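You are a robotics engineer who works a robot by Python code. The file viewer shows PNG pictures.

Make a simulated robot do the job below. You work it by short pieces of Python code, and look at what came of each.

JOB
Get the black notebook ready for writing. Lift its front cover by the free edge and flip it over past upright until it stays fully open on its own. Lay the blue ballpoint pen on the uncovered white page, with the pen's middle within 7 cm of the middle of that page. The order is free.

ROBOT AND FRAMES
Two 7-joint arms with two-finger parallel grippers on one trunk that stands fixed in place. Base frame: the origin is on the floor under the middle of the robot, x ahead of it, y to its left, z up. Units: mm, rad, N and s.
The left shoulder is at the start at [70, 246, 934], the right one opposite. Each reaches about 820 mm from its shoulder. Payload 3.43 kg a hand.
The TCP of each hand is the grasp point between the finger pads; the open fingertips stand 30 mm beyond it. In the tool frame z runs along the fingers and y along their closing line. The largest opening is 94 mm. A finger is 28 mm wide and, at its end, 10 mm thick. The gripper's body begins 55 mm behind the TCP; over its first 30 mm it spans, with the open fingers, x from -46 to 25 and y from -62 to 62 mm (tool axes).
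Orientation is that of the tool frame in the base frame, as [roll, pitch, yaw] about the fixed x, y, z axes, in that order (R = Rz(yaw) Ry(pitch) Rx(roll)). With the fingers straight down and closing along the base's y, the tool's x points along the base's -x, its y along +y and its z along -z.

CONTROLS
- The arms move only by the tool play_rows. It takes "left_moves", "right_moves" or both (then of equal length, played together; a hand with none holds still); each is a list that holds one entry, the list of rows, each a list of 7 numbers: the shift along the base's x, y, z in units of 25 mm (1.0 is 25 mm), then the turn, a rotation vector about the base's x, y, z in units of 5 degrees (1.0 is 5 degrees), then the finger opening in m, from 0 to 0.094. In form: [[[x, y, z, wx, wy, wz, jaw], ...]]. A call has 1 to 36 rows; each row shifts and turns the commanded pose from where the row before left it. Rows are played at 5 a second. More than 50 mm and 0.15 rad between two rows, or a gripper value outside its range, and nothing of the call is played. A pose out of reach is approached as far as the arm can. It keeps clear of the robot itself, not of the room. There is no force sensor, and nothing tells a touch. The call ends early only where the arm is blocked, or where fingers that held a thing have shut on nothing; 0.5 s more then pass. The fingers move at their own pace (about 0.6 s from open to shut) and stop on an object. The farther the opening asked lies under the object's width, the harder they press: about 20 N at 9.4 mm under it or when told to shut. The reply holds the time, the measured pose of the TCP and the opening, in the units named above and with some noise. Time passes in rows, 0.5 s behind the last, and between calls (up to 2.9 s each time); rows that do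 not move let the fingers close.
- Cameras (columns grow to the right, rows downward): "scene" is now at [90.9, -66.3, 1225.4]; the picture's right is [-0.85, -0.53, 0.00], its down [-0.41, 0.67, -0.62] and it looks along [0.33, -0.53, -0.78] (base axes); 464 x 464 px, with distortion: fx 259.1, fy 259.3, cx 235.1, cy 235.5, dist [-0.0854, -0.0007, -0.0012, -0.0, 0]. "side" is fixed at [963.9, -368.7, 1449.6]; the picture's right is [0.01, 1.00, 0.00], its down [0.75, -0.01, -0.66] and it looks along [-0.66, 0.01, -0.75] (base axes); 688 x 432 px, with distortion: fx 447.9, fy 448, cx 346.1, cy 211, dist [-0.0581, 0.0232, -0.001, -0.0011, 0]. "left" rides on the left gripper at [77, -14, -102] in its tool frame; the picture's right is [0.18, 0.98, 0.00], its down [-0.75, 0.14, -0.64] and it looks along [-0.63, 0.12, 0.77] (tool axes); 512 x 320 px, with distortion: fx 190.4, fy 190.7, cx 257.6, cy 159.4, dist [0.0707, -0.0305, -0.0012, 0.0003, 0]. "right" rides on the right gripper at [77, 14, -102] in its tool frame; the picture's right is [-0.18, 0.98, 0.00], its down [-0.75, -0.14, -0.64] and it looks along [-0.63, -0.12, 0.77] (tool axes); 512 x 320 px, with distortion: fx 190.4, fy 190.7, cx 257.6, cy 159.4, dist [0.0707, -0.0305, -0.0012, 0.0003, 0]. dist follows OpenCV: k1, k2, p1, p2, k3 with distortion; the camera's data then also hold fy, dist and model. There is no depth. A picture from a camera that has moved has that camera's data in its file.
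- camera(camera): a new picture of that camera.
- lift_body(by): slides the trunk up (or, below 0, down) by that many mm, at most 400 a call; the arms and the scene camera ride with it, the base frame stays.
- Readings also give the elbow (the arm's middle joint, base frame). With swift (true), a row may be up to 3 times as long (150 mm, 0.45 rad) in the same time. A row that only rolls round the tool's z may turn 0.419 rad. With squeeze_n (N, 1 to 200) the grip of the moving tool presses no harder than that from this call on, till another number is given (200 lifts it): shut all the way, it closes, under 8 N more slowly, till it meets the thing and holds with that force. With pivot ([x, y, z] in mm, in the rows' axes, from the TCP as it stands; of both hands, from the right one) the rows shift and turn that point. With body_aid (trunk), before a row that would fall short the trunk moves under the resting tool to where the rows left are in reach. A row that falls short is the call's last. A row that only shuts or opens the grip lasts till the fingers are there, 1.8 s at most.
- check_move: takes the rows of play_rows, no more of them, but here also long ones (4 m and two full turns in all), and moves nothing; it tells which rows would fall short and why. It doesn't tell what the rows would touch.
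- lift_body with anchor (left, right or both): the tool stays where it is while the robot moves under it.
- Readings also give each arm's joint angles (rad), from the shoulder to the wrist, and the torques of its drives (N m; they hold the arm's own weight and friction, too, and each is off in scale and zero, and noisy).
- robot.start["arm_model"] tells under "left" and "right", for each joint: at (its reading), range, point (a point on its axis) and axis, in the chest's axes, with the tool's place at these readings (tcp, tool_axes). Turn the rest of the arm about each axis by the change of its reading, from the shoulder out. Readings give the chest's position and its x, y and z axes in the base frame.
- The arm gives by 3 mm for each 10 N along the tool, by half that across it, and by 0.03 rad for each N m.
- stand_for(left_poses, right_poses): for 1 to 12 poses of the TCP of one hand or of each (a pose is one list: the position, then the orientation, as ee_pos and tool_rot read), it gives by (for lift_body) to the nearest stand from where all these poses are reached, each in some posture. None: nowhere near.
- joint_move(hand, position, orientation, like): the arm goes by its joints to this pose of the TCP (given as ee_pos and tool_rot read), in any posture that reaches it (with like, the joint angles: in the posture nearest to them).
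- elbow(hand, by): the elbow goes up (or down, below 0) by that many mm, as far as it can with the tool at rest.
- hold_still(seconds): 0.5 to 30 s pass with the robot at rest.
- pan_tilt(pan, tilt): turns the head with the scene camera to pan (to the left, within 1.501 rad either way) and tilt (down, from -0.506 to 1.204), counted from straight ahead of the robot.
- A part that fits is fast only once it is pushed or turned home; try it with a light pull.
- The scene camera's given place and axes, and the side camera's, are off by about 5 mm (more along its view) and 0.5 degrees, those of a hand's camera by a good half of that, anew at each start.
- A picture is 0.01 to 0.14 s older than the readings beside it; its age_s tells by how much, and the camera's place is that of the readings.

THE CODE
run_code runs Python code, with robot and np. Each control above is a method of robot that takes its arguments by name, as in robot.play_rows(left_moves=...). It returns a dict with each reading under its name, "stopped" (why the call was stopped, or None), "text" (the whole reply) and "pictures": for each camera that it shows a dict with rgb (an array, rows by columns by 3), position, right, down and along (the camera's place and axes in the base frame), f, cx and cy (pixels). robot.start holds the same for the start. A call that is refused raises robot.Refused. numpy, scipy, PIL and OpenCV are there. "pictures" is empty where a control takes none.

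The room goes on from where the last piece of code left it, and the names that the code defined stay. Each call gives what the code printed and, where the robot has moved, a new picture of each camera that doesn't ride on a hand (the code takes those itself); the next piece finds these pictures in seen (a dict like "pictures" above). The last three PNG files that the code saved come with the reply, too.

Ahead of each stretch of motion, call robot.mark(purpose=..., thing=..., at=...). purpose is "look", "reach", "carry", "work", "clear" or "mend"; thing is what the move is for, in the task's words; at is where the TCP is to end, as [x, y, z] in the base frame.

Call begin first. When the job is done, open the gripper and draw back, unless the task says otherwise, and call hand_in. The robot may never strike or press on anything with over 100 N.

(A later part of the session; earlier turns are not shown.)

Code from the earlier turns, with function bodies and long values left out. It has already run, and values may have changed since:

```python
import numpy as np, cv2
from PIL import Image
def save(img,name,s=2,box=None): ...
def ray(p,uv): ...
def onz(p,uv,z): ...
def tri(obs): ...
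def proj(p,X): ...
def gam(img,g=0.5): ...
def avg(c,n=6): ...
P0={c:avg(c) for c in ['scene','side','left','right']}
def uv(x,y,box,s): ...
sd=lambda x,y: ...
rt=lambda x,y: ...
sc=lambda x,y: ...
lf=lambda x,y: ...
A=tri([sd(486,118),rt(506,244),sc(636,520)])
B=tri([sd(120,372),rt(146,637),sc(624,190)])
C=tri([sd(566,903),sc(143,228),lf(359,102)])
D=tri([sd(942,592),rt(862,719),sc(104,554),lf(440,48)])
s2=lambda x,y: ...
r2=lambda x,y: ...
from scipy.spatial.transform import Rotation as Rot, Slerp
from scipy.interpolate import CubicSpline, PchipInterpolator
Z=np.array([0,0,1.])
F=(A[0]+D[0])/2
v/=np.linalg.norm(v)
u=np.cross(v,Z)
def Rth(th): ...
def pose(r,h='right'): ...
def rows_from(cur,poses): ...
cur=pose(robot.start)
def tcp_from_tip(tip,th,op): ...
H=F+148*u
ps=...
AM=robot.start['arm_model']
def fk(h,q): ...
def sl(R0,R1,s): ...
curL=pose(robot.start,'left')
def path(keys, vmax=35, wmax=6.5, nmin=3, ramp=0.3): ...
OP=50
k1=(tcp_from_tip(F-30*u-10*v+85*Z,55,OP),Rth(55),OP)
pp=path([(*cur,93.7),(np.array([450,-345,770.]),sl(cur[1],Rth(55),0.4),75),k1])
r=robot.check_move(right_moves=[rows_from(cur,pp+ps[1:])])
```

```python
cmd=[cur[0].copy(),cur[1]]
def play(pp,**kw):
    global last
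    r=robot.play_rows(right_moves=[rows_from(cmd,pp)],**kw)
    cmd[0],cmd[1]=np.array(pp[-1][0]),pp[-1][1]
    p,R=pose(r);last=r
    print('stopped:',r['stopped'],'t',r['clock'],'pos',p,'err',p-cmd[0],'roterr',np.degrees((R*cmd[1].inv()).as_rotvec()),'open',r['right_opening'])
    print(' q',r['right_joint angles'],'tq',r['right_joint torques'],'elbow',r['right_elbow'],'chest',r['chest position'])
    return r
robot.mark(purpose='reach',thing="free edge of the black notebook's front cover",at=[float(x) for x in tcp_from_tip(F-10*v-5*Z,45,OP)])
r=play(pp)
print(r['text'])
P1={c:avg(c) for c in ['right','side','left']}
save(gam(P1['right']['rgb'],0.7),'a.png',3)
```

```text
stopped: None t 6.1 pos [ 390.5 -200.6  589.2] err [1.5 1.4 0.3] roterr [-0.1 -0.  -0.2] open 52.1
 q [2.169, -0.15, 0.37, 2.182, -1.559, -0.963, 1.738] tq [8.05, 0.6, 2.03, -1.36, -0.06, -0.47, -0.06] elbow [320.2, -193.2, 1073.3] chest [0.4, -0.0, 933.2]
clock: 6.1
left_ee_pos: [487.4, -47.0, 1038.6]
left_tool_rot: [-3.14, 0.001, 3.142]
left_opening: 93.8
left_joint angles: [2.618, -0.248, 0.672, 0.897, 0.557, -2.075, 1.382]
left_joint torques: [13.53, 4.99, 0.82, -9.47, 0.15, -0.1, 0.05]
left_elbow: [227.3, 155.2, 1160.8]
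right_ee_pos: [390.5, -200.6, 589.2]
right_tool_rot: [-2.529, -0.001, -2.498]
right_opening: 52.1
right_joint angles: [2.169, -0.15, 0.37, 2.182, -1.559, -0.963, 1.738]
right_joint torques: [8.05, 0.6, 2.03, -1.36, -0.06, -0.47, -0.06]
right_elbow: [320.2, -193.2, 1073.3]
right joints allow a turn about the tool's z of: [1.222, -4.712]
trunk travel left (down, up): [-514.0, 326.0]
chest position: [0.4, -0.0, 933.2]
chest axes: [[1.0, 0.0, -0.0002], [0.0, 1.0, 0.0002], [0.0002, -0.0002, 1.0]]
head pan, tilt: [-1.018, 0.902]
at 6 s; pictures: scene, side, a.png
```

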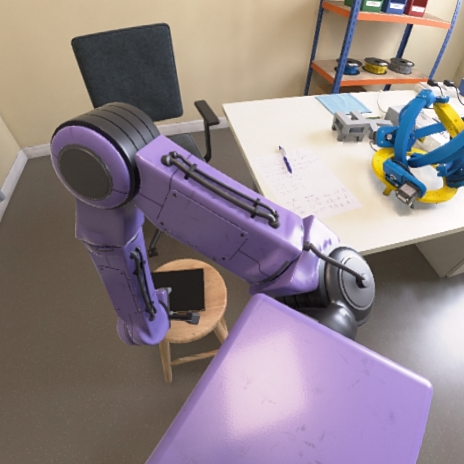

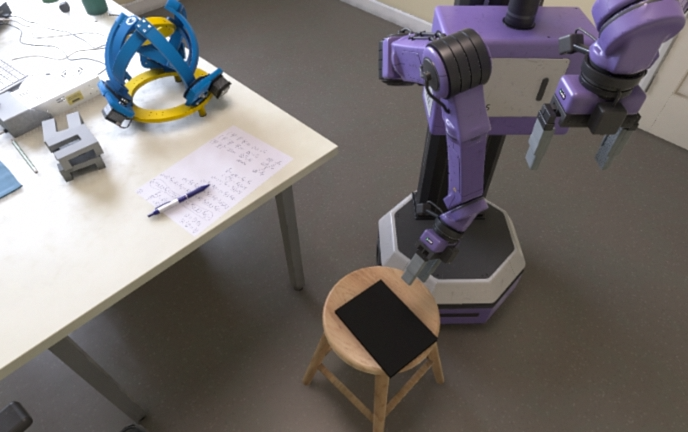

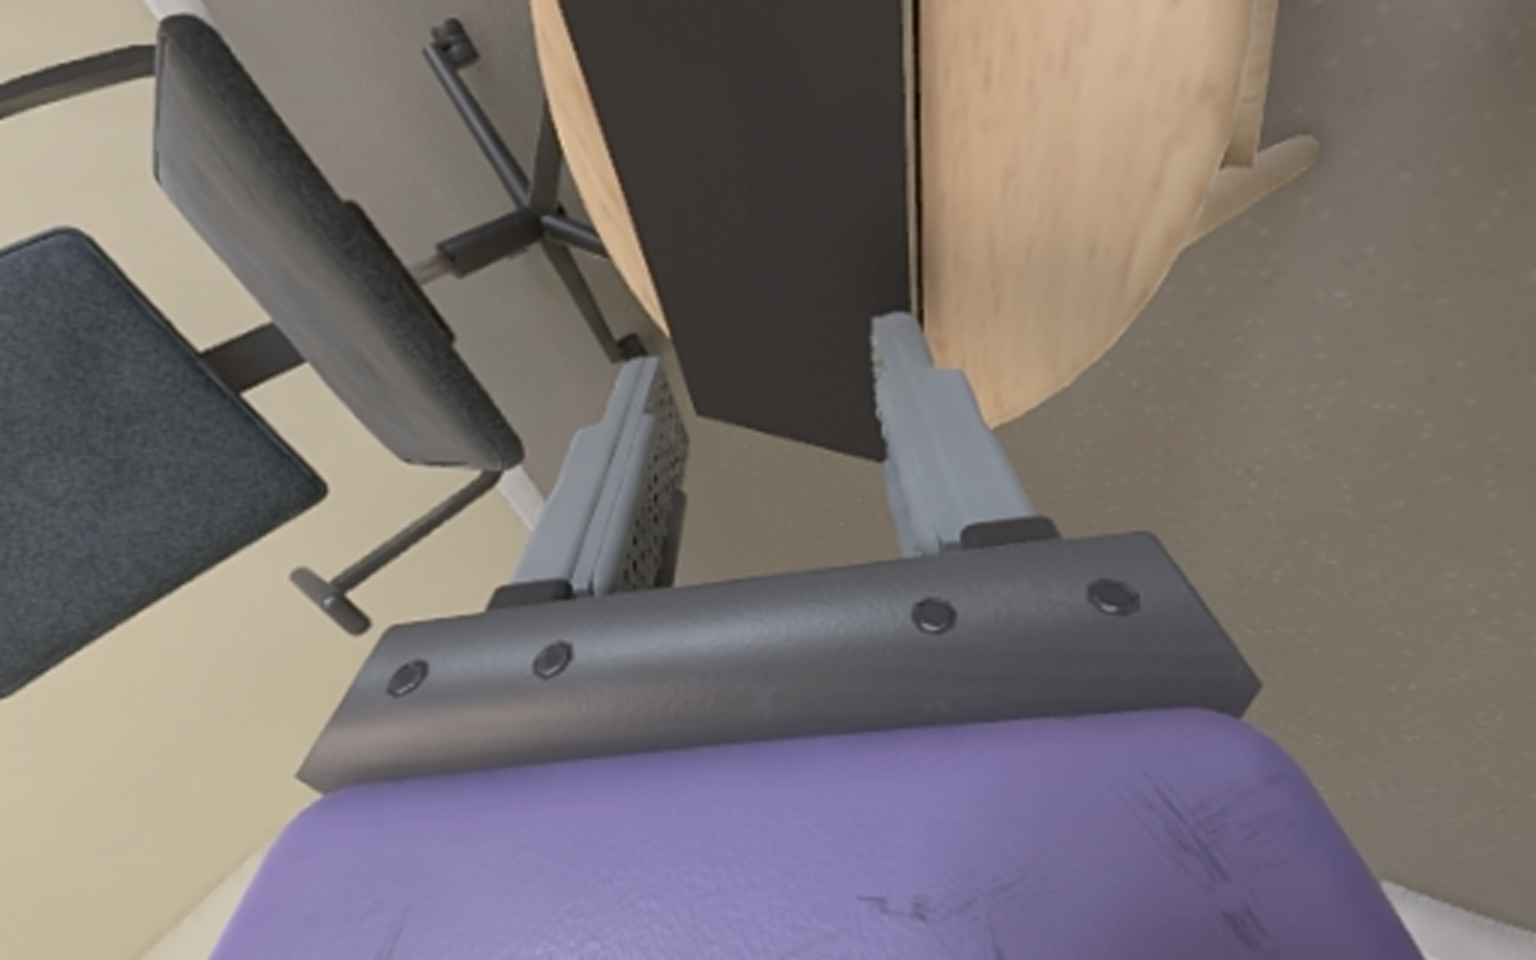

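```python
save(gam(P1['right']['rgb'],0.5),'a.png',8,(270,0,350,130))
im=P1['right']['rgb'].astype(float).mean(2)
for y in (5,20,40,60,80,100): print(y,im[y,296:313])
def nb(X): 
    X=np.array(X)-F; return np.array([X@u,X@v,X[2]+F[2]])
print('cam',nb(P1['right']['position']))
print('C',tri([(P1['right'],uv(698,414,(0,0),3)),sd(566,903),lf(359,102)]))
print('C on 465',nb(onz(P1['right'],uv(698,414,(0,0),3),465)))
for q in [(560,5),(660,310),(884,461),(902,5),(909,305),(920,5),(923,305)]: print(q,nb(onz(P1['right'],uv(*q,(0,0),3),465)))
for X in (A,B,C,D): print(nb(X[0]))
for q in [(506,244),(146,637),(862,719)]: print(nb(onz(*rt(*q),465)))
print(nb(P0['right']['position']))
```

```text
5 [ 28.3  28.3  28.7  25.3  32.7  73.   87.7  93.3  20.7   4.7  39.   93.3
  99.7 102.  105.7 113.3 120. ]
20 [ 28.3  28.7  28.3  26.3  24.3  71.   91.3  87.7  44.    7.3  38.7  87.7
 100.  102.3 104.7 108.  116. ]
40 [ 27.   27.   26.7  26.7  24.3  34.7  85.3  91.3  59.3  12.   16.3  86.3
  91.7  93.   98.  102.7 111. ]
60 [ 26.   26.3  26.   26.   25.   19.3  52.7  81.   77.3  14.    9.7  56.7
  94.7  94.7  95.3  97.7 105.7]
80 [23.7 23.3 23.3 23.3 23.7 21.3 23.3 83.  77.  41.7  8.3 43.7 75.3 77.
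 81.3 85.  91.3]
100 [21.3 21.3 20.7 20.3 20.3 20.  15.  30.7 79.3 52.  12.7 30.  80.3 80.7
 82.7 83.7 86. ]
cam [-96.9 -86.  663.9]
C (array([ 585.1, -271.2,  462.5]), [2.3, 6.0, 3.7])
C on 465 [144.4 100.  465. ]
(560, 5) [146.5 -95.4 465. ]
(660, 310) [147.6  31.9 465. ]
(884, 461) [ 16.1  99.2 465. ]
(902, 5) [ -0.7 -74.7 465. ]
(909, 305) [ -0.3  15.2 465. ]
(920, 5) [ -6.2 -73.9 465. ]
(923, 305) [ -6.1  14.7 465. ]
[   0.  -103.1  465.4]
[ 146.9 -102.1  465.4]
[147.  105.8 468. ]
[ -0.  103.1 464.9]
[   2.3 -110.4  465. ]
[ 146.8 -109.8  465. ]
[  0.3  96.9 465. ]
[  57.5 -265.1 1009.4]
at 6 s; pictures: a.png
```

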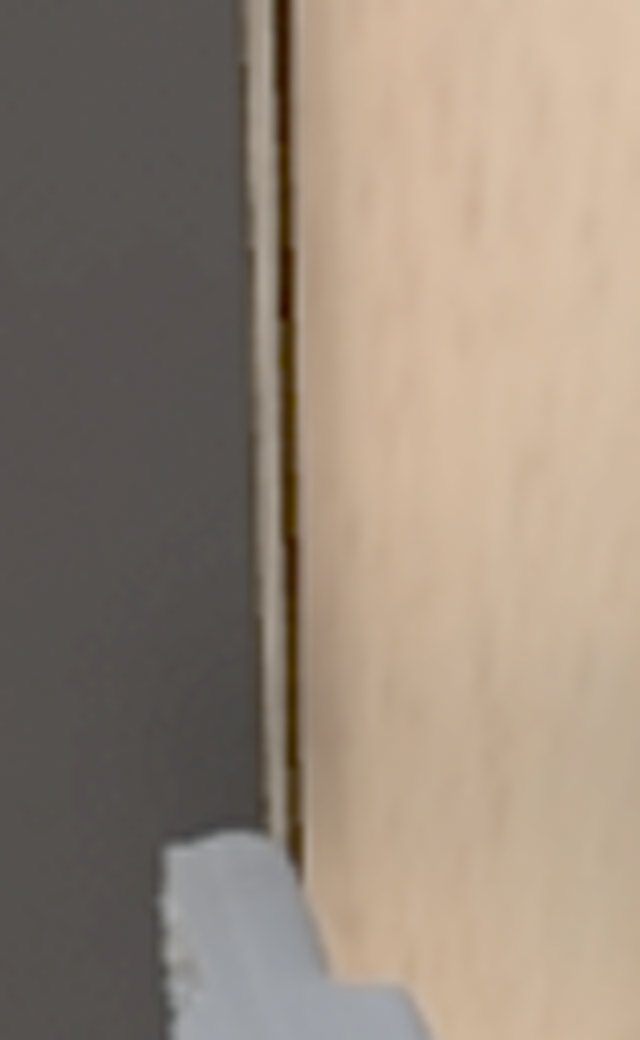

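```python
TH=38
def meas(n=8):
    rs=[robot.camera(camera='right') for i in range(n)]
    return rs
k2=(tcp_from_tip(F-14*u-10*v+4*Z,TH,OP),Rth(TH),OP)
pp=path([(*cmd,OP),k2],vmax=20,wmax=4)
r=robot.check_move(right_moves=[rows_from(cmd,pp+[(tcp_from_tip(F+3*u-10*v-5*Z,TH,OP),Rth(TH),OP)]+ps[3:])]);print(len(pp),r['text'])
if 'every row' in r['text']:
    r=play(pp)
    P2={c:avg(c,8) for c in ['right','side','left']}
    save(gam(P2['right']['rgb'],0.7),'a.png',3)
    save(gam(P2['right']['rgb'],0.5),'b.png',6,(240,0,360,170))
    print(robot.camera(camera='right').keys())
```

```text
7 every row is in reach
stopped: None t 8.0 pos [ 389.4 -203.5  508.7] err [-2.3  2.1  1.5] roterr [-0.  -0.2 -0.1] open 52.1
 q [1.703, -0.199, 0.346, 1.88, -1.527, -1.506, 2.053] tq [8.22, -0.63, 2.35, -0.49, 0.01, -0.58, -0.01] elbow [352.9, -176.1, 945.7] chest [0.4, -0.1, 933.4]
dict_keys(['stopped', 'text', 'taken', 'pictures'])
at 8 s; pictures: scene, side, a.png, b.png
```

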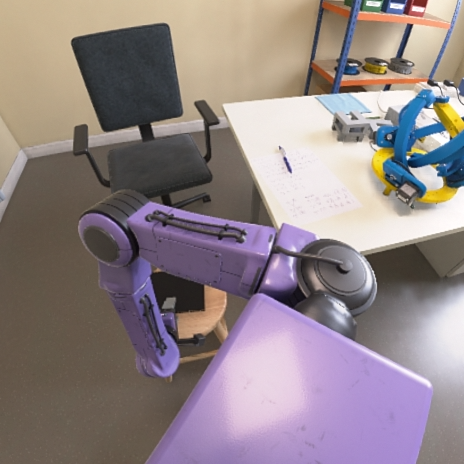

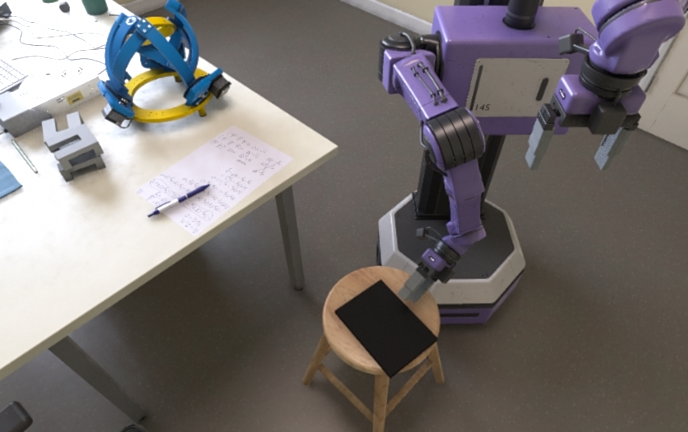

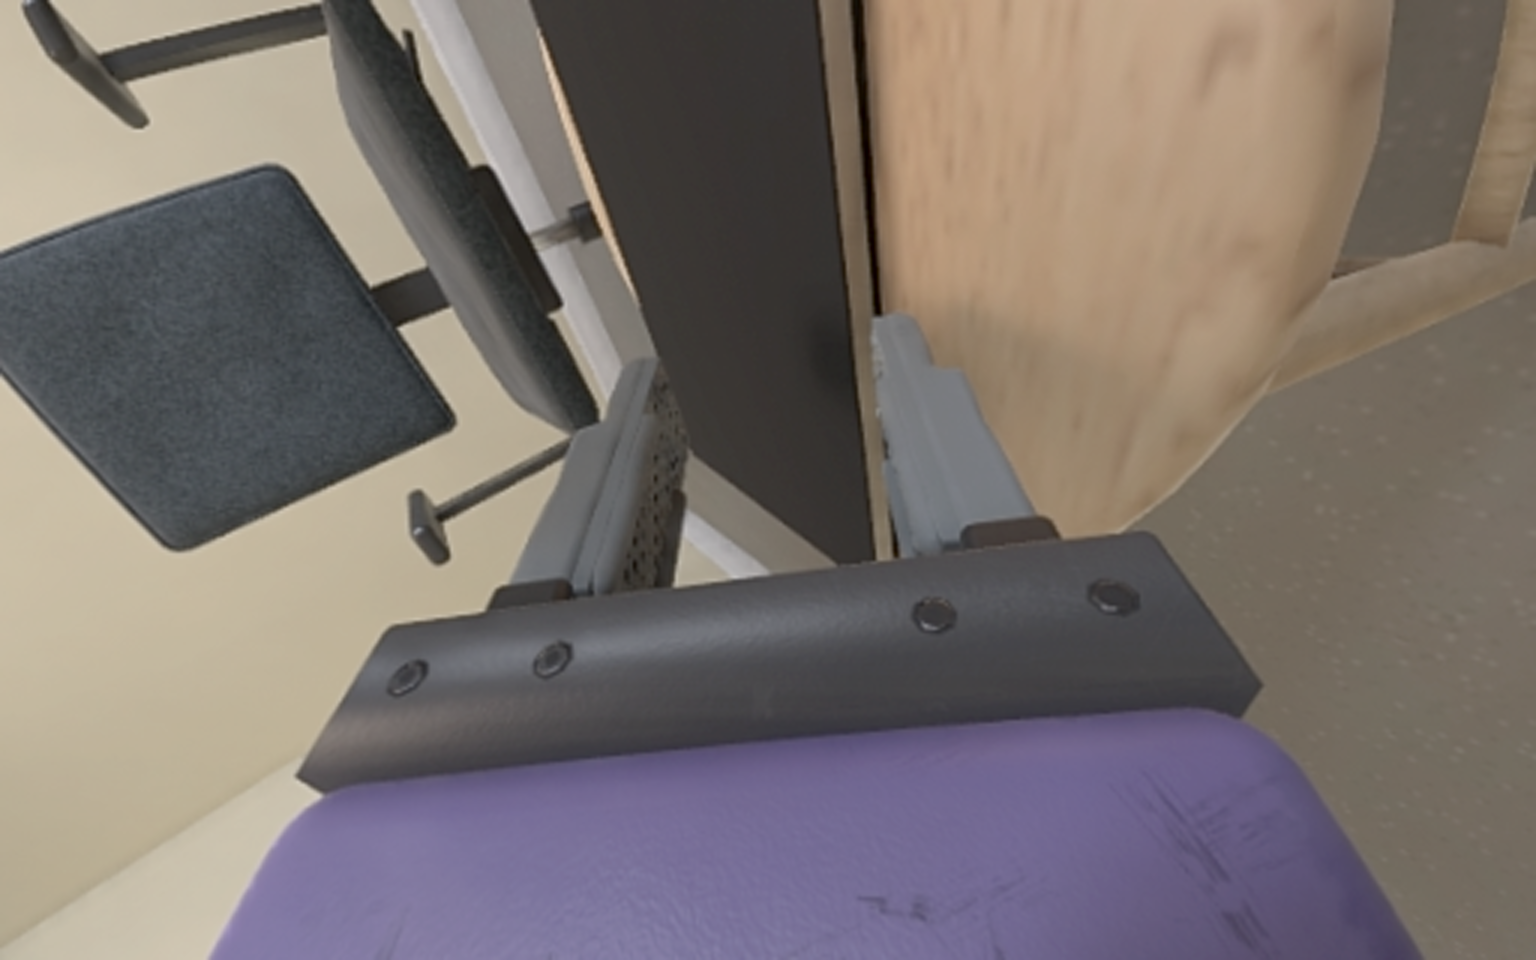

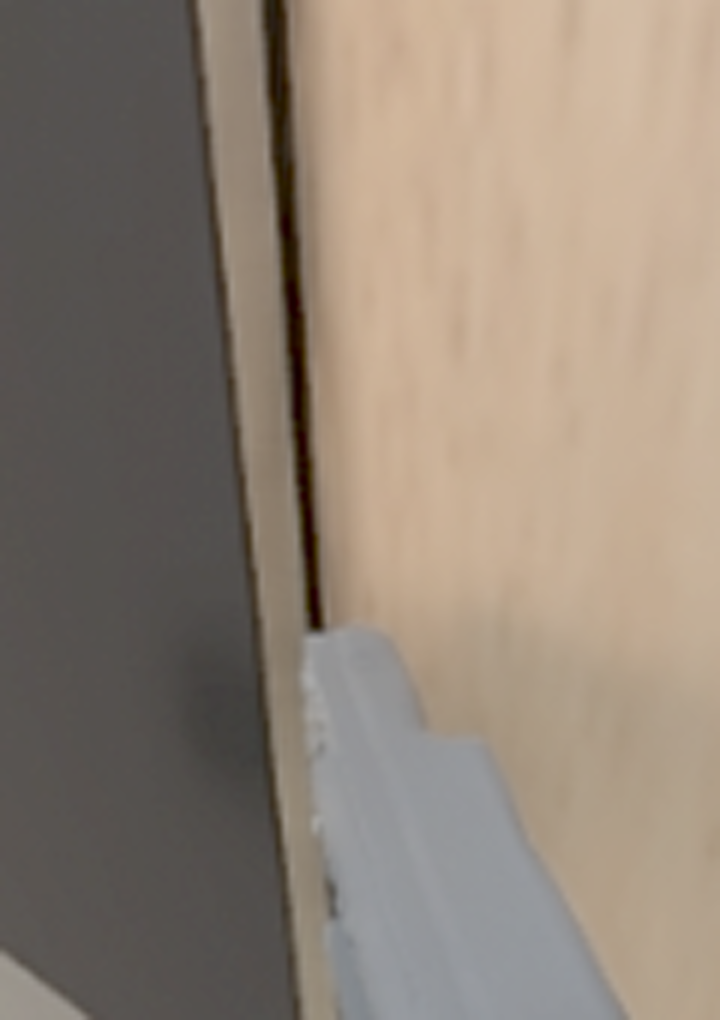

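```python
def edges(p,rows,x0f):
    im=p['rgb'].astype(float).mean(2);out=[]
    for y in rows:
        x0=int(x0f(y));pr=im[y,x0:x0+32];dark=np.median(pr[:3])
        i=np.argmax(pr>dark+25); white=pr[i:i+4].max()*0.95
        def cross(st,lev,up):
            for k in range(st,len(pr)-1):
                if (up and pr[k]<lev<=pr[k+1]) or (not up and pr[k]>=lev>pr[k+1]): return k+(lev-pr[k])/(pr[k+1]-pr[k])
        e1=cross(0,(dark+white)/2,True)
        if e1 is None: continue
        e2=cross(int(e1)+1,(15+white)/2,False)
        if e2 is None: continue
        e3=cross(int(e2)+1,(15+pr[int(e2)+6])/2,True)
        if e3 is None: continue
        out.append((y,x0+e1,x0+e2,x0+e3))
    return np.array(out)
E1=edges(P1['right'],range(3,100),lambda y:294);E2=edges(P2['right'],range(3,102),lambda y:266+y*0.1)
def plane(p,pts):
    ds=np.array([ray(p,q)[1] for q in pts]);n=np.linalg.svd(ds)[2][-1];return n,n@p['position']
def isect(pls,vv):
    M=np.array([q[0] for q in pls]+[v]);b=np.array([q[1] for q in pls]+[v@F+vv]);return nb(np.linalg.lstsq(M,b,rcond=None)[0])
for k in (1,2,3):
    pl=[plane(P1['right'],E1[:,[k,0]]),plane(P2['right'],E2[:,[k,0]])]
    print(k,isect(pl,-60),isect(pl,-25),isect(pl,-10))
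p,R=pose(last)
print('tip',nb(p+R.apply([0,26,30])),'cam',nb(P2['right']['position']),nb(p+R.apply([77,14,-102])))
# finger in tool frame
camT=dict(position=np.array([77,14,-102.]),f=190.4,fy=190.7,cx=257.6,cy=159.4,dist=P2['right']['dist'])
for k in ('right','down','along'): camT[k]=R.inv().apply(P2['right'][k])
camT['position']=R.inv().apply(P2['right']['position']-p);print(camT['position'])
def onx(q,x):
    o,d=ray(camT,q);return o+d*(x-o[0])/d[0]
for q in [uv(303,633,(240,0),6),uv(360,625,(240,0),6),uv(395,650,(240,0),6),uv(425,733,(240,0),6),uv(485,742,(240,0),6),uv(657,357,(0,0),3)]: print(onx(q,14),onx(q,12))
print(onx(uv(689,440,(0,0),3),-14),onx(uv(689,440,(0,0),3),-12))
```

```text
1 [  1.9 -60.  459.4] [  1.8 -25.  459.5] [  1.8 -10.  459.6]
2 [  3.5 -60.  449.8] [  3.5 -25.  449.9] [  3.5 -10.  449.9]
3 [  2.  -60.  447.4] [  1.8 -25.  447.6] [  1.7 -10.  447.6]
tip [-17.5 -10.5 469.8] cam [-112.5  -86.6  558.9] [-114.5  -87.5  560.1]
[ 76.1  13.7 -99.7]
[14.  25.9 31.9] [12.  26.3 36.1]
[14.  32.6 31.2] [12.  33.2 35.5]
[14.  35.2 23.4] [12.  35.9 27.3]
[14.  34.6  4.4] [12.  35.3  7.8]
[14.  39.6  0.9] [12.  40.5  4.1]
[ 14.  -27.7  30.3] [ 12.  -29.1  34.5]
[-14.  -28.   33.2] [-12.  -27.   30.2]
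at 8 s; pictures: none, as the robot has not moved
```

```python
def crop(p,b,s=16): return cv2.resize(np.ascontiguousarray(gam(p['rgb'],0.7)[b[1]:b[1]+b[3],b[0]:b[0]+b[2]]),None,fx=s,fy=s,interpolation=cv2.INTER_CUBIC)
Image.fromarray(np.hstack([crop(P0['right'],(314,92,48,60),14),crop(P1['right'],(284,98,48,60),14)])).save('a.png')
Image.fromarray(np.hstack([crop(P0['right'],(156,118,54,60),13),crop(P1['right'],(184,112,54,60),13)])).save('b.png')
```

```text
at 8 s; pictures: a.png, b.png
```

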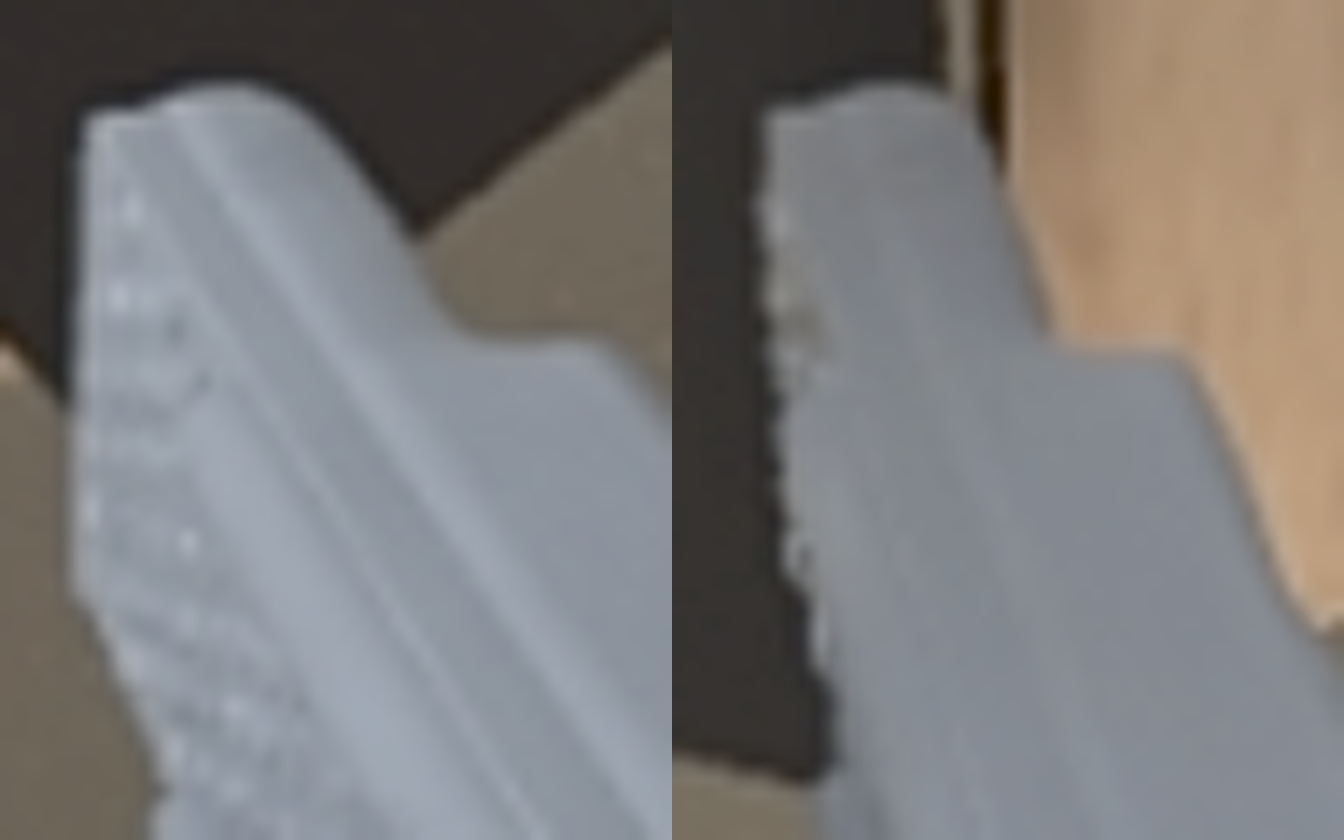

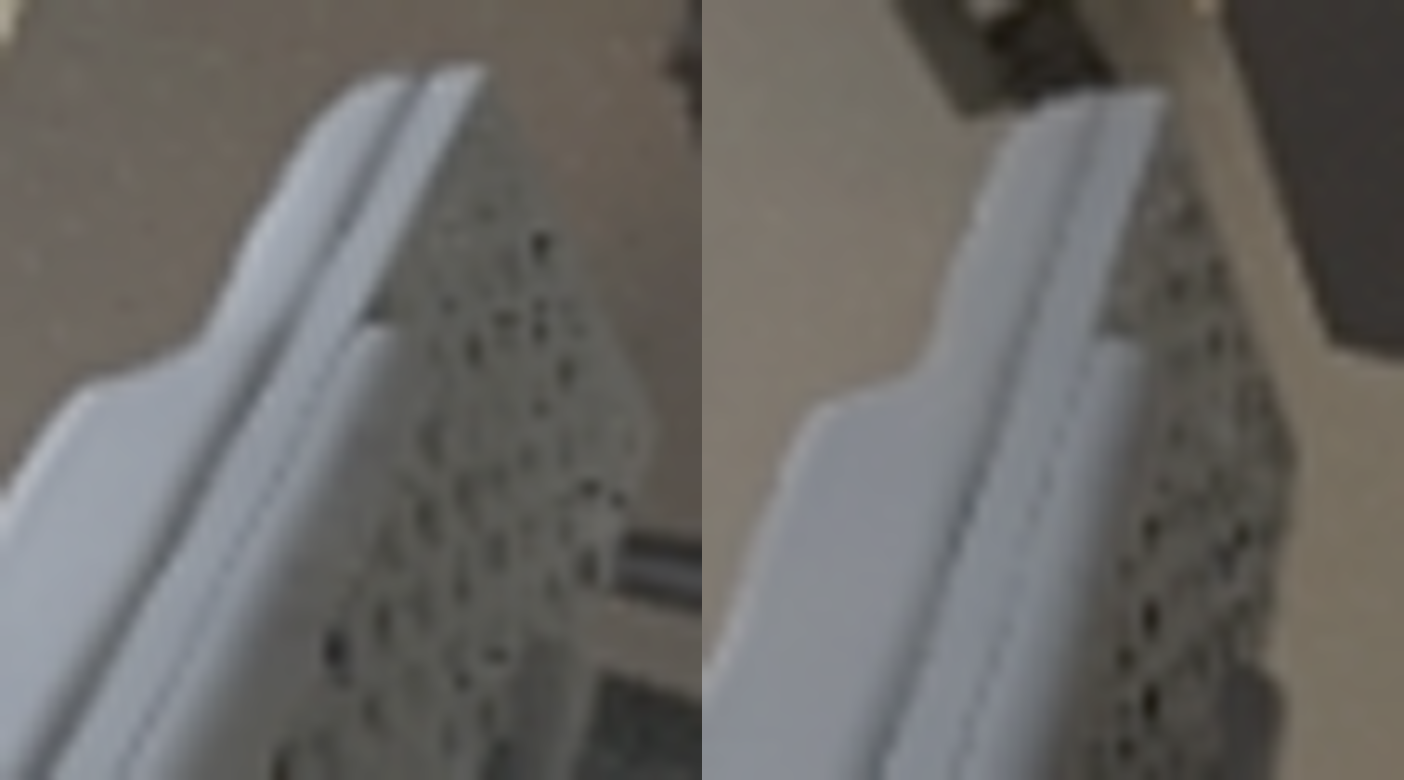

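```python
camT['position']=np.array([77,14,-102.])
def shifted(dy):
    c=dict(camT);c['position']=camT['position']+[0,dy,0];return c
d=(93.7-52.1)/2
print('low tip',tri([(shifted(-d),uv(84,110,(314,92),14)),(camT,uv(762-672,105,(284,98),14))]))
print('low step',tri([(shifted(-d),uv(605,340,(314,92),14)),(camT,uv(1185-672,352,(284,98),14))]))
print('up tip',tri([(shifted(d),uv(490,63,(156,118),13)),(camT,uv(1172-702,90,(184,112),13))]))
print('up far',tri([(shifted(d),uv(658,425,(156,118),13)),(camT,uv(1300-702,445,(184,112),13))]))
print('up padstep',tri([(shifted(d),uv(395,325,(156,118),13)),(camT,uv(1146-702,340,(184,112),13))]))
print('up step',tri([(shifted(d),uv(82,386,(156,118),13)),(camT,uv(812-702,402,(184,112),13))]))
p0,R0=pose(robot.start);print(R0.inv().apply(robot.start['pictures']['right']['position']-p0) if 'right' in robot.start['pictures'] else R0.inv().apply(P0['right']['position']-p0))
for i in range(4): print(robot.camera(camera='right')['pictures']['right']['position'])
```

```text
low tip (array([14.6, 26.1, 30.3]), [0.0, 0.0])
low step (array([13.2, 40.7,  2.2]), [0.2, 0.2])
up tip (array([ 15. , -26.7,  28.2]), [0.2, 0.2])
up far (array([-11.7, -26.8,  28.8]), [0.4, 0.4])
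up padstep (array([ 16.9, -22.6,  -2. ]), [0.0, 0.0])
up step (array([ 14.5, -41.3,   1. ]), [0.0, 0.0])
[  77.3   15.3 -102. ]
[ 276.1 -179.8  558.9]
[ 276.1 -179.8  558.9]
[ 276.1 -179.8  558.9]
[ 276.1 -179.8  558.9]
at 8 s; pictures: none, as the robot has not moved
```

```python
def W(uu,vv,zz): 
    x=F+uu*u+vv*v; x[2]=zz; return x
def K(uu,zz,th,op=OP,real=None,vv=-10):
    real=op+2.1 if real is None else real
    return (tcp_from_tip(W(uu,vv,zz),th,real),Rth(th),op)
pp=[K(-11.5,465,TH),K(-6.5,460.5,TH),K(-1.5,457.8,TH),K(2,457.2,TH),K(4.2,457.1,TH)]
r=play(pp)
def toolpose(pc):
    Mc=np.c_[pc['right'],pc['down'],pc['along']];Mt=np.c_[camT['right'],camT['down'],camT['along']]
    R=Rot.from_matrix(Mc@Mt.T);return pc['position']-R.apply([77,14,-102]),R
P3={c:avg(c,6) for c in ['right']}
p,R=toolpose(P3['right']);print('tip',nb(p+R.apply([0,26,30])))
E3=edges(P3['right'],range(3,102),lambda y:270+y*0.1)
for k in (1,2,3):
    pl=[plane(P1['right'],E1[:,[k,0]]),plane(P3['right'],E3[:,[k,0]])]
    print(k,isect(pl,-60),isect(pl,-25),isect(pl,-10))
save(gam(P3['right']['rgb'],0.7),'a.png',3)
save(gam(P3['right']['rgb'],0.5),'b.png',6,(240,30,360,200))
```

```text
stopped: None t 9.3 pos [ 401.7 -220.1  494.8] err [-1.3  0.5 -1.3] roterr [ 0.2  0.  -0. ] open 52.0
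 q [1.674, -0.175, 0.305, 1.841, -1.583, -1.463, 2.025] tq [8.88, -0.01, 1.5, -0.42, -0.01, -0.54, 0.01] elbow [358.3, -187.3, 934.6] chest [0.3, 0.1, 933.3]
tip [  2.2 -10.7 458. ]
1 [  0.3 -60.  462.8] [  0.2 -25.  462.8] [  0.2 -10.  462.8]
2 [  1.8 -60.  453.4] [  1.6 -25.  453.9] [  1.5 -10.  454.1]
3 [  0.4 -60.  450.9] [  0.2 -25.  451. ] [  0.2 -10.  451. ]
at 9 s; pictures: scene, side, a.png, b.png
```

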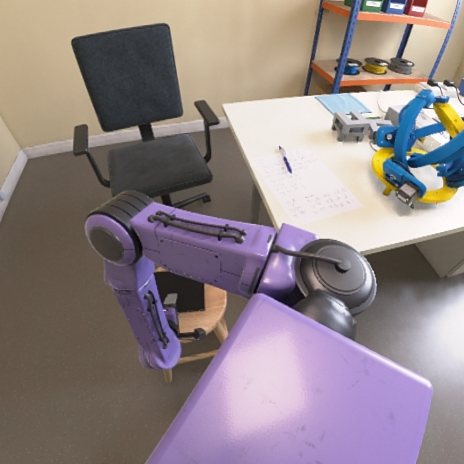

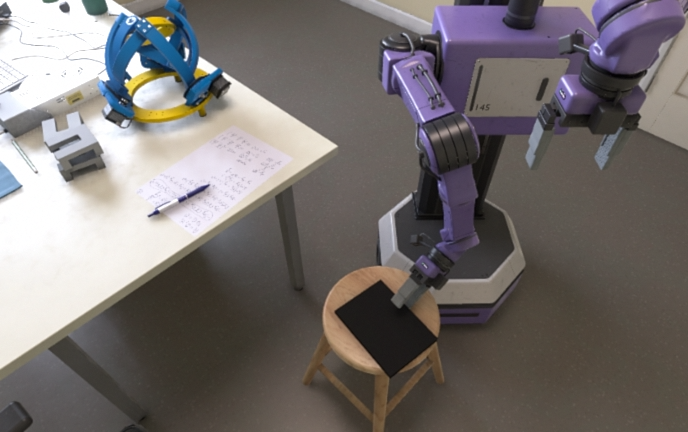

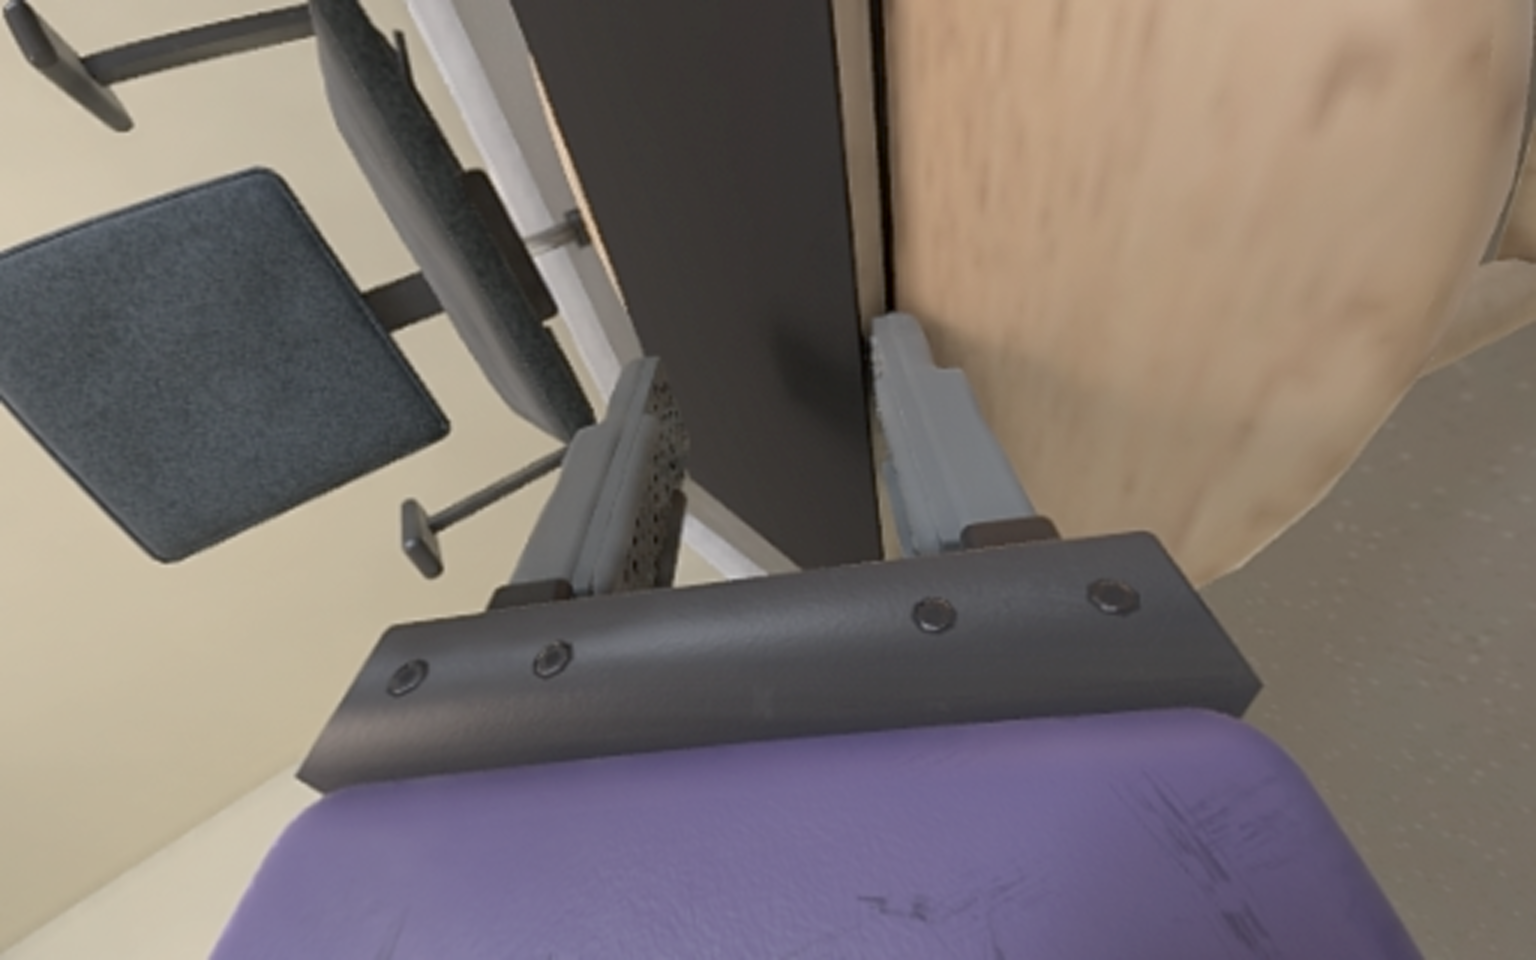

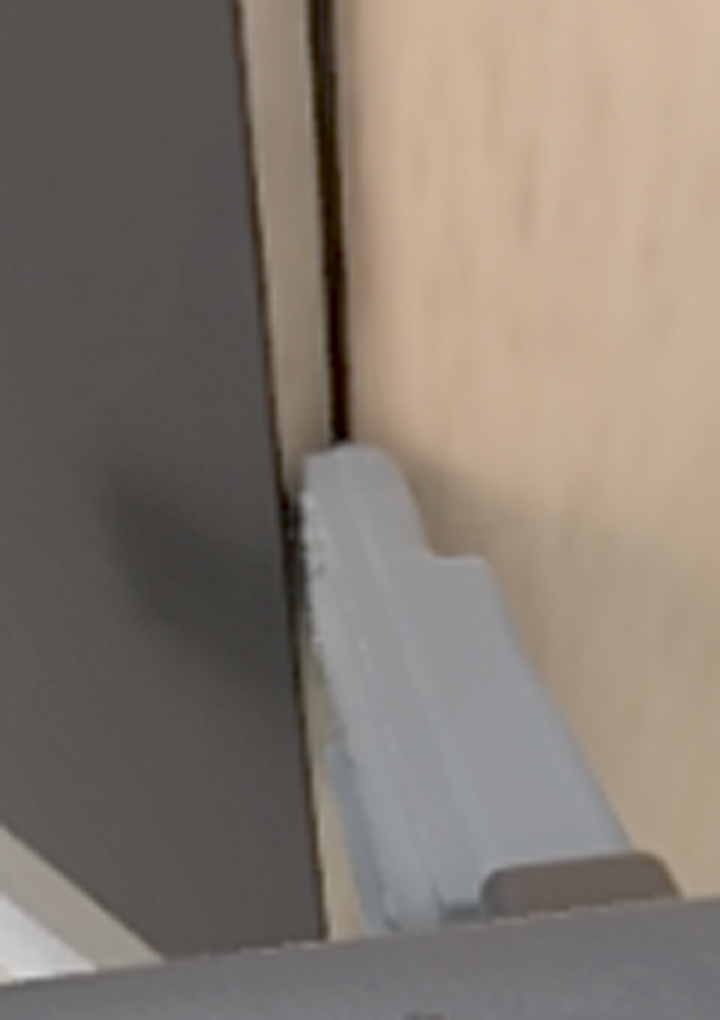

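```python
P3['side']=avg('side',8);P3['left']=avg('left',8)
from scipy.ndimage import map_coordinates
def edge_u(p,u0,z,vs,sign,half=10):
    im=p['rgb'].astype(float).mean(2);out=[]
    us=np.arange(-half,half+.01,0.25)
    for vv in vs:
        pr=[]
        for dv in np.arange(-15,15.1,1):
            q=proj(p,[W(u0+a*sign,vv+dv,z) for a in us]);pr.append(map_coordinates(im,[q[:,1],q[:,0]],order=1))
        pr=np.mean(pr,0);lev=(pr[:6].mean()+pr[-6:].mean())/2;k=np.argmax(pr>lev)
        out.append(u0+sign*(us[k-1]+0.25*(lev-pr[k-1])/(pr[k]-pr[k-1])))
    return np.round(out,2).tolist()
for n,P in enumerate((P0,P1,P2,P3)):
    print(n,'spine side',edge_u(P['side'],148,463,[-80,-30,20],1),'free side',edge_u(P['side'],0,463,[-80,60],-1),'left spine',edge_u(P['left'],146,463,[0],1))
print(last['text'])
```

```text
0 spine side [145.73, 146.1, 146.09] free side [-7.02, -6.91] left spine [150.85]
1 spine side [145.71, 146.1, 146.09] free side [-7.04, -6.95] left spine [151.03]
2 spine side [145.71, 146.1, 146.09] free side [-7.04, -6.95] left spine [150.64]
3 spine side [146.12, 146.48, 146.44] free side [-6.66, -6.74] left spine [151.0]
clock: 9.3
left_ee_pos: [487.3, -46.9, 1038.5]
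left_tool_rot: [-3.14, 0.001, 3.142]
left_opening: 93.8
left_joint angles: [2.618, -0.248, 0.672, 0.899, 0.557, -2.073, 1.382]
left_joint torques: [13.57, 5.08, 0.7, -9.39, 0.12, -0.09, 0.03]
left_elbow: [227.3, 155.2, 1160.8]
right_ee_pos: [401.7, -220.1, 494.8]
right_tool_rot: [-2.237, 0.002, -2.495]
right_opening: 52.0
right_joint angles: [1.674, -0.175, 0.305, 1.841, -1.583, -1.463, 2.025]
right_joint torques: [8.88, -0.01, 1.5, -0.42, -0.01, -0.54, 0.01]
right_elbow: [358.3, -187.3, 934.6]
right joints allow a turn about the tool's z of: [0.873, -4.887]
trunk travel left (down, up): [-514.0, 326.0]
chest position: [0.3, 0.1, 933.3]
chest axes: [[1.0, 0.0001, -0.0001], [-0.0001, 1.0, 0.0001], [0.0001, -0.0001, 1.0]]
head pan, tilt: [-1.018, 0.902]
at 9 s; pictures: none, as the robot has not moved
```

```python
HU,HZ=149.5,462.
def arc(ph,r): 
    a=np.radians(ph); return HU-r*np.cos(a),HZ+r*np.sin(a)
pp=[K(5.4,459.5,TH),K(6.8,463,TH),K(8.3,468,TH)]+[K(*arc(ph,r),TH) for ph,r in [(6,140.3),(11,139),(17,137),(24,134),(31,131),(36,129),(38,128)]]
robot.mark(purpose='work',thing="front cover of the black notebook: lift it by the free edge",at=[float(x) for x in pp[-1][0]])
r=play(pp)
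P4={c:avg(c,4) for c in ['right','side','left']}
p,R=toolpose(P4['right']);print('tip',nb(p+R.apply([0,26,30])))
print(edge_u(P4['side'],148,463,[-80,-30,20],1,half=14))
save(gam(P4['right']['rgb'],0.7),'a.png',3)
save(gam(P4['side']['rgb'],0.6),'b.png',6,(300,220,470,390))
```

```text
stopped: None t 11.8 pos [ 429.2 -255.   579.1] err [-0.6  1.  -0.7] roterr [ 0.1 -0.1 -0. ] open 52.0
 q [1.967, -0.024, 0.319, 2.058, -1.618, -1.414, 1.904] tq [9.03, 0.09, 2.02, -1.76, -0.03, -0.53, -0.06] elbow [347.4, -228.6, 1020.6] chest [0.8, -0.3, 933.8]
tip [ 47.9  -9.6 541. ]
[149.01, 148.9, 149.05]
at 12 s; pictures: scene, side, a.png, b.png
```

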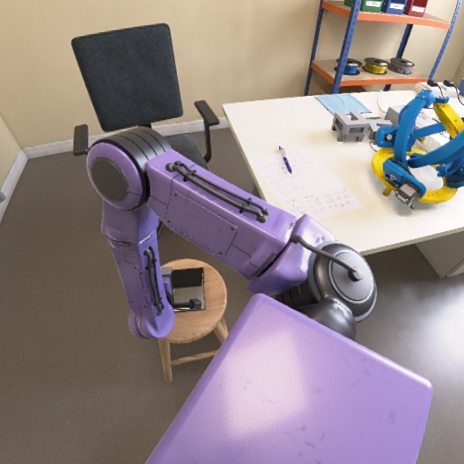

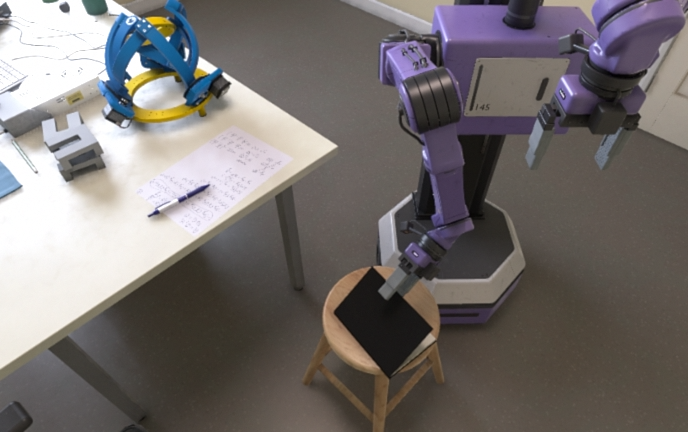

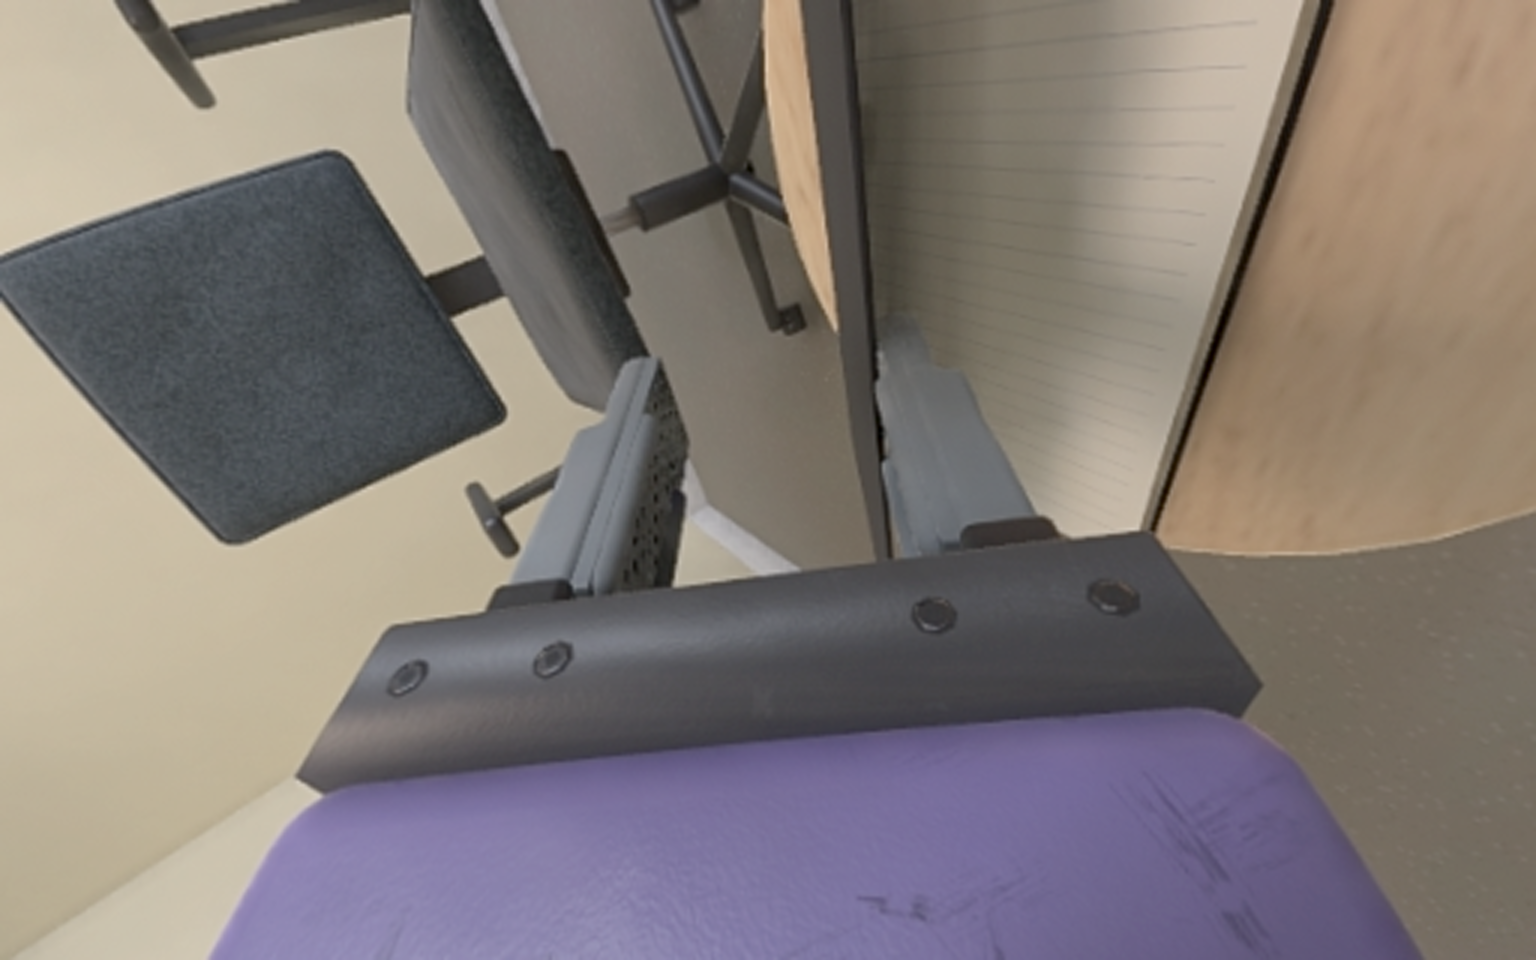

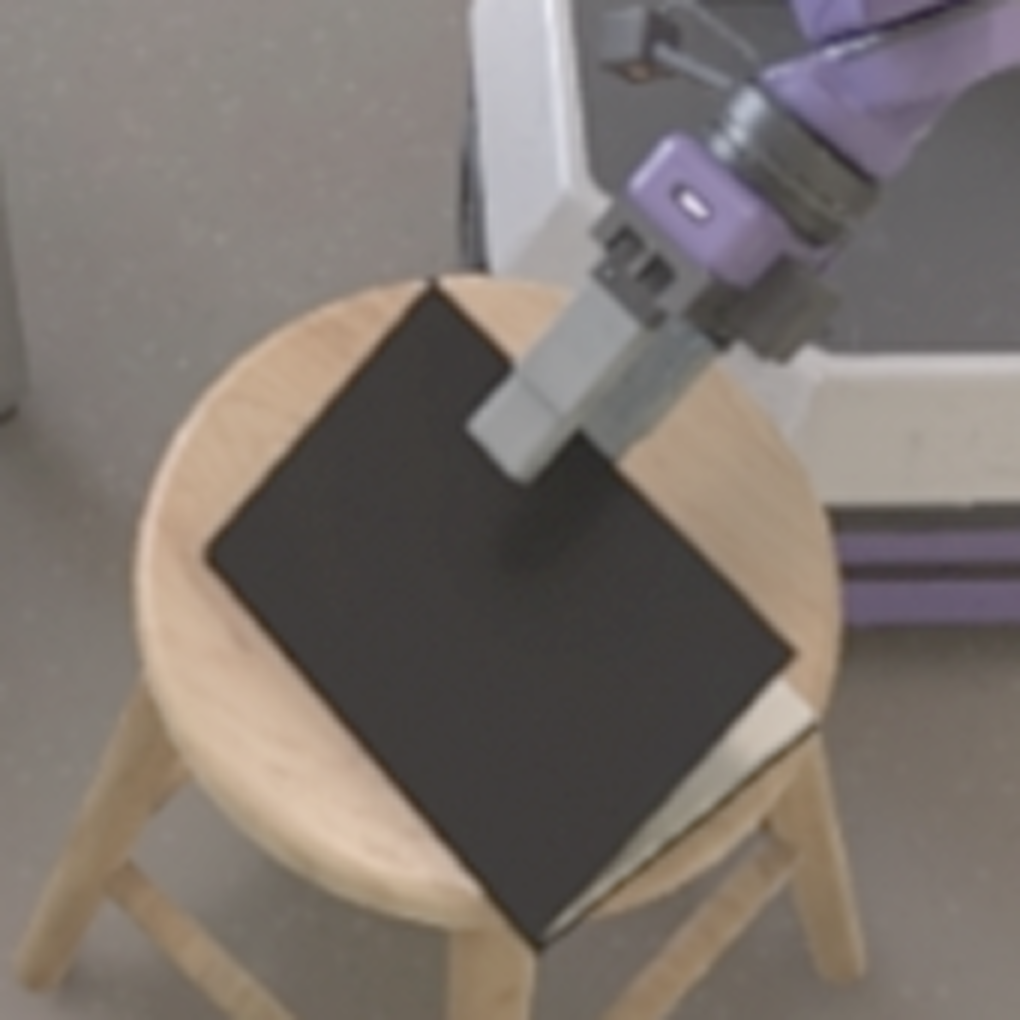

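```python
phs=[40,44,50,57,64,71,78,85,92,99,106,113,120,127,134,141,148,154,159,163,165]
ths=[40,44,50,57,64,71,78,85,92,98,103,106,107,107,106,104,102,100,98,97,96]
ops=[44,37,30,23,16,16,16,16,16,16,16,16,16,21,27,34,41,48,55,60,60]
pp=[]
for i,(ph,th,op) in enumerate(zip(phs,ths,ops)):
    hu=np.interp(i,[-1,3],[149.5,152]);a=np.radians(ph)
    E=W(hu-147*np.cos(a),-10,462+147*np.sin(a))
    s=np.interp(ph,[80,113],[1,-1]);ye=s*(op/2+1) if s>0 else s*(op/2-2)
    dd=np.interp(ph,[38,130,165],[19,19,13])
    R=Rth(th);pp.append((E-R.apply([0,ye,30-dd]),R,op))
    print(ph,nb(pp[-1][0]),round(np.linalg.norm(pp[-1][0]-R.apply([0,0,190])-[70,-246,934])))
r=robot.check_move(right_moves=[rows_from(cmd,pp)]);print(r['text'])
if 'every row' in r['text']:
    robot.mark(purpose='work',thing="front cover of the black notebook: flip it over past upright",at=[float(x) for x in pp[-1][0]])
    r=play(pp)
    P5={c:avg(c,4) for c in ['right','side','scene']}
    save(gam(P5['right']['rgb'],0.7),'a.png',3)
    save(gam(P5['side']['rgb'],0.6),'b.png',5,(250,240,470,432))
```

```text
40 [ 43.9 -10.  581.2] 373
44 [ 50.6 -10.  585.8] 368
50 [ 62.1 -10.  593.3] 364
57 [ 76.4 -10.  601.3] 366
64 [ 90.8 -10.  608. ] 374
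71 [109.1 -10.  614.3] 390
78 [128.  -10.  618.4] 412
85 [144.5 -10.  619.9] 438
92 [160.  -10.  619.8] 466
99 [175.6 -10.  618.2] 494
106 [191.6 -10.  614.8] 521
113 [206.7 -10.  609.5] 543
120 [223.  -10.  601.6] 562
127 [235.6 -10.  592.4] 575
134 [246.3 -10.  582.1] 584
141 [254.8 -10.  570.6] 588
148 [261.5 -10.  557.5] 592
154 [265.1 -10.  545.1] 593
159 [266.2 -10.  534. ] 592
163 [266.8 -10.  524.9] 593
165 [267.9 -10.  519.9] 593
every row is in reach
stopped: None t 16.3 pos [ 565.8 -437.2  519. ] err [-0.9 -0.2 -0.9] roterr [-0.1  0.1 -0. ] open 59.8
 q [1.553, 0.665, 0.621, 0.864, -0.435, -1.124, -0.468] tq [12.19, -0.76, 4.09, -5.89, 0.07, 0.0, -0.01] elbow [308.8, -411.1, 903.9] chest [0.6, -0.2, 934.5]
at 16 s; pictures: scene, side, a.png, b.png
```

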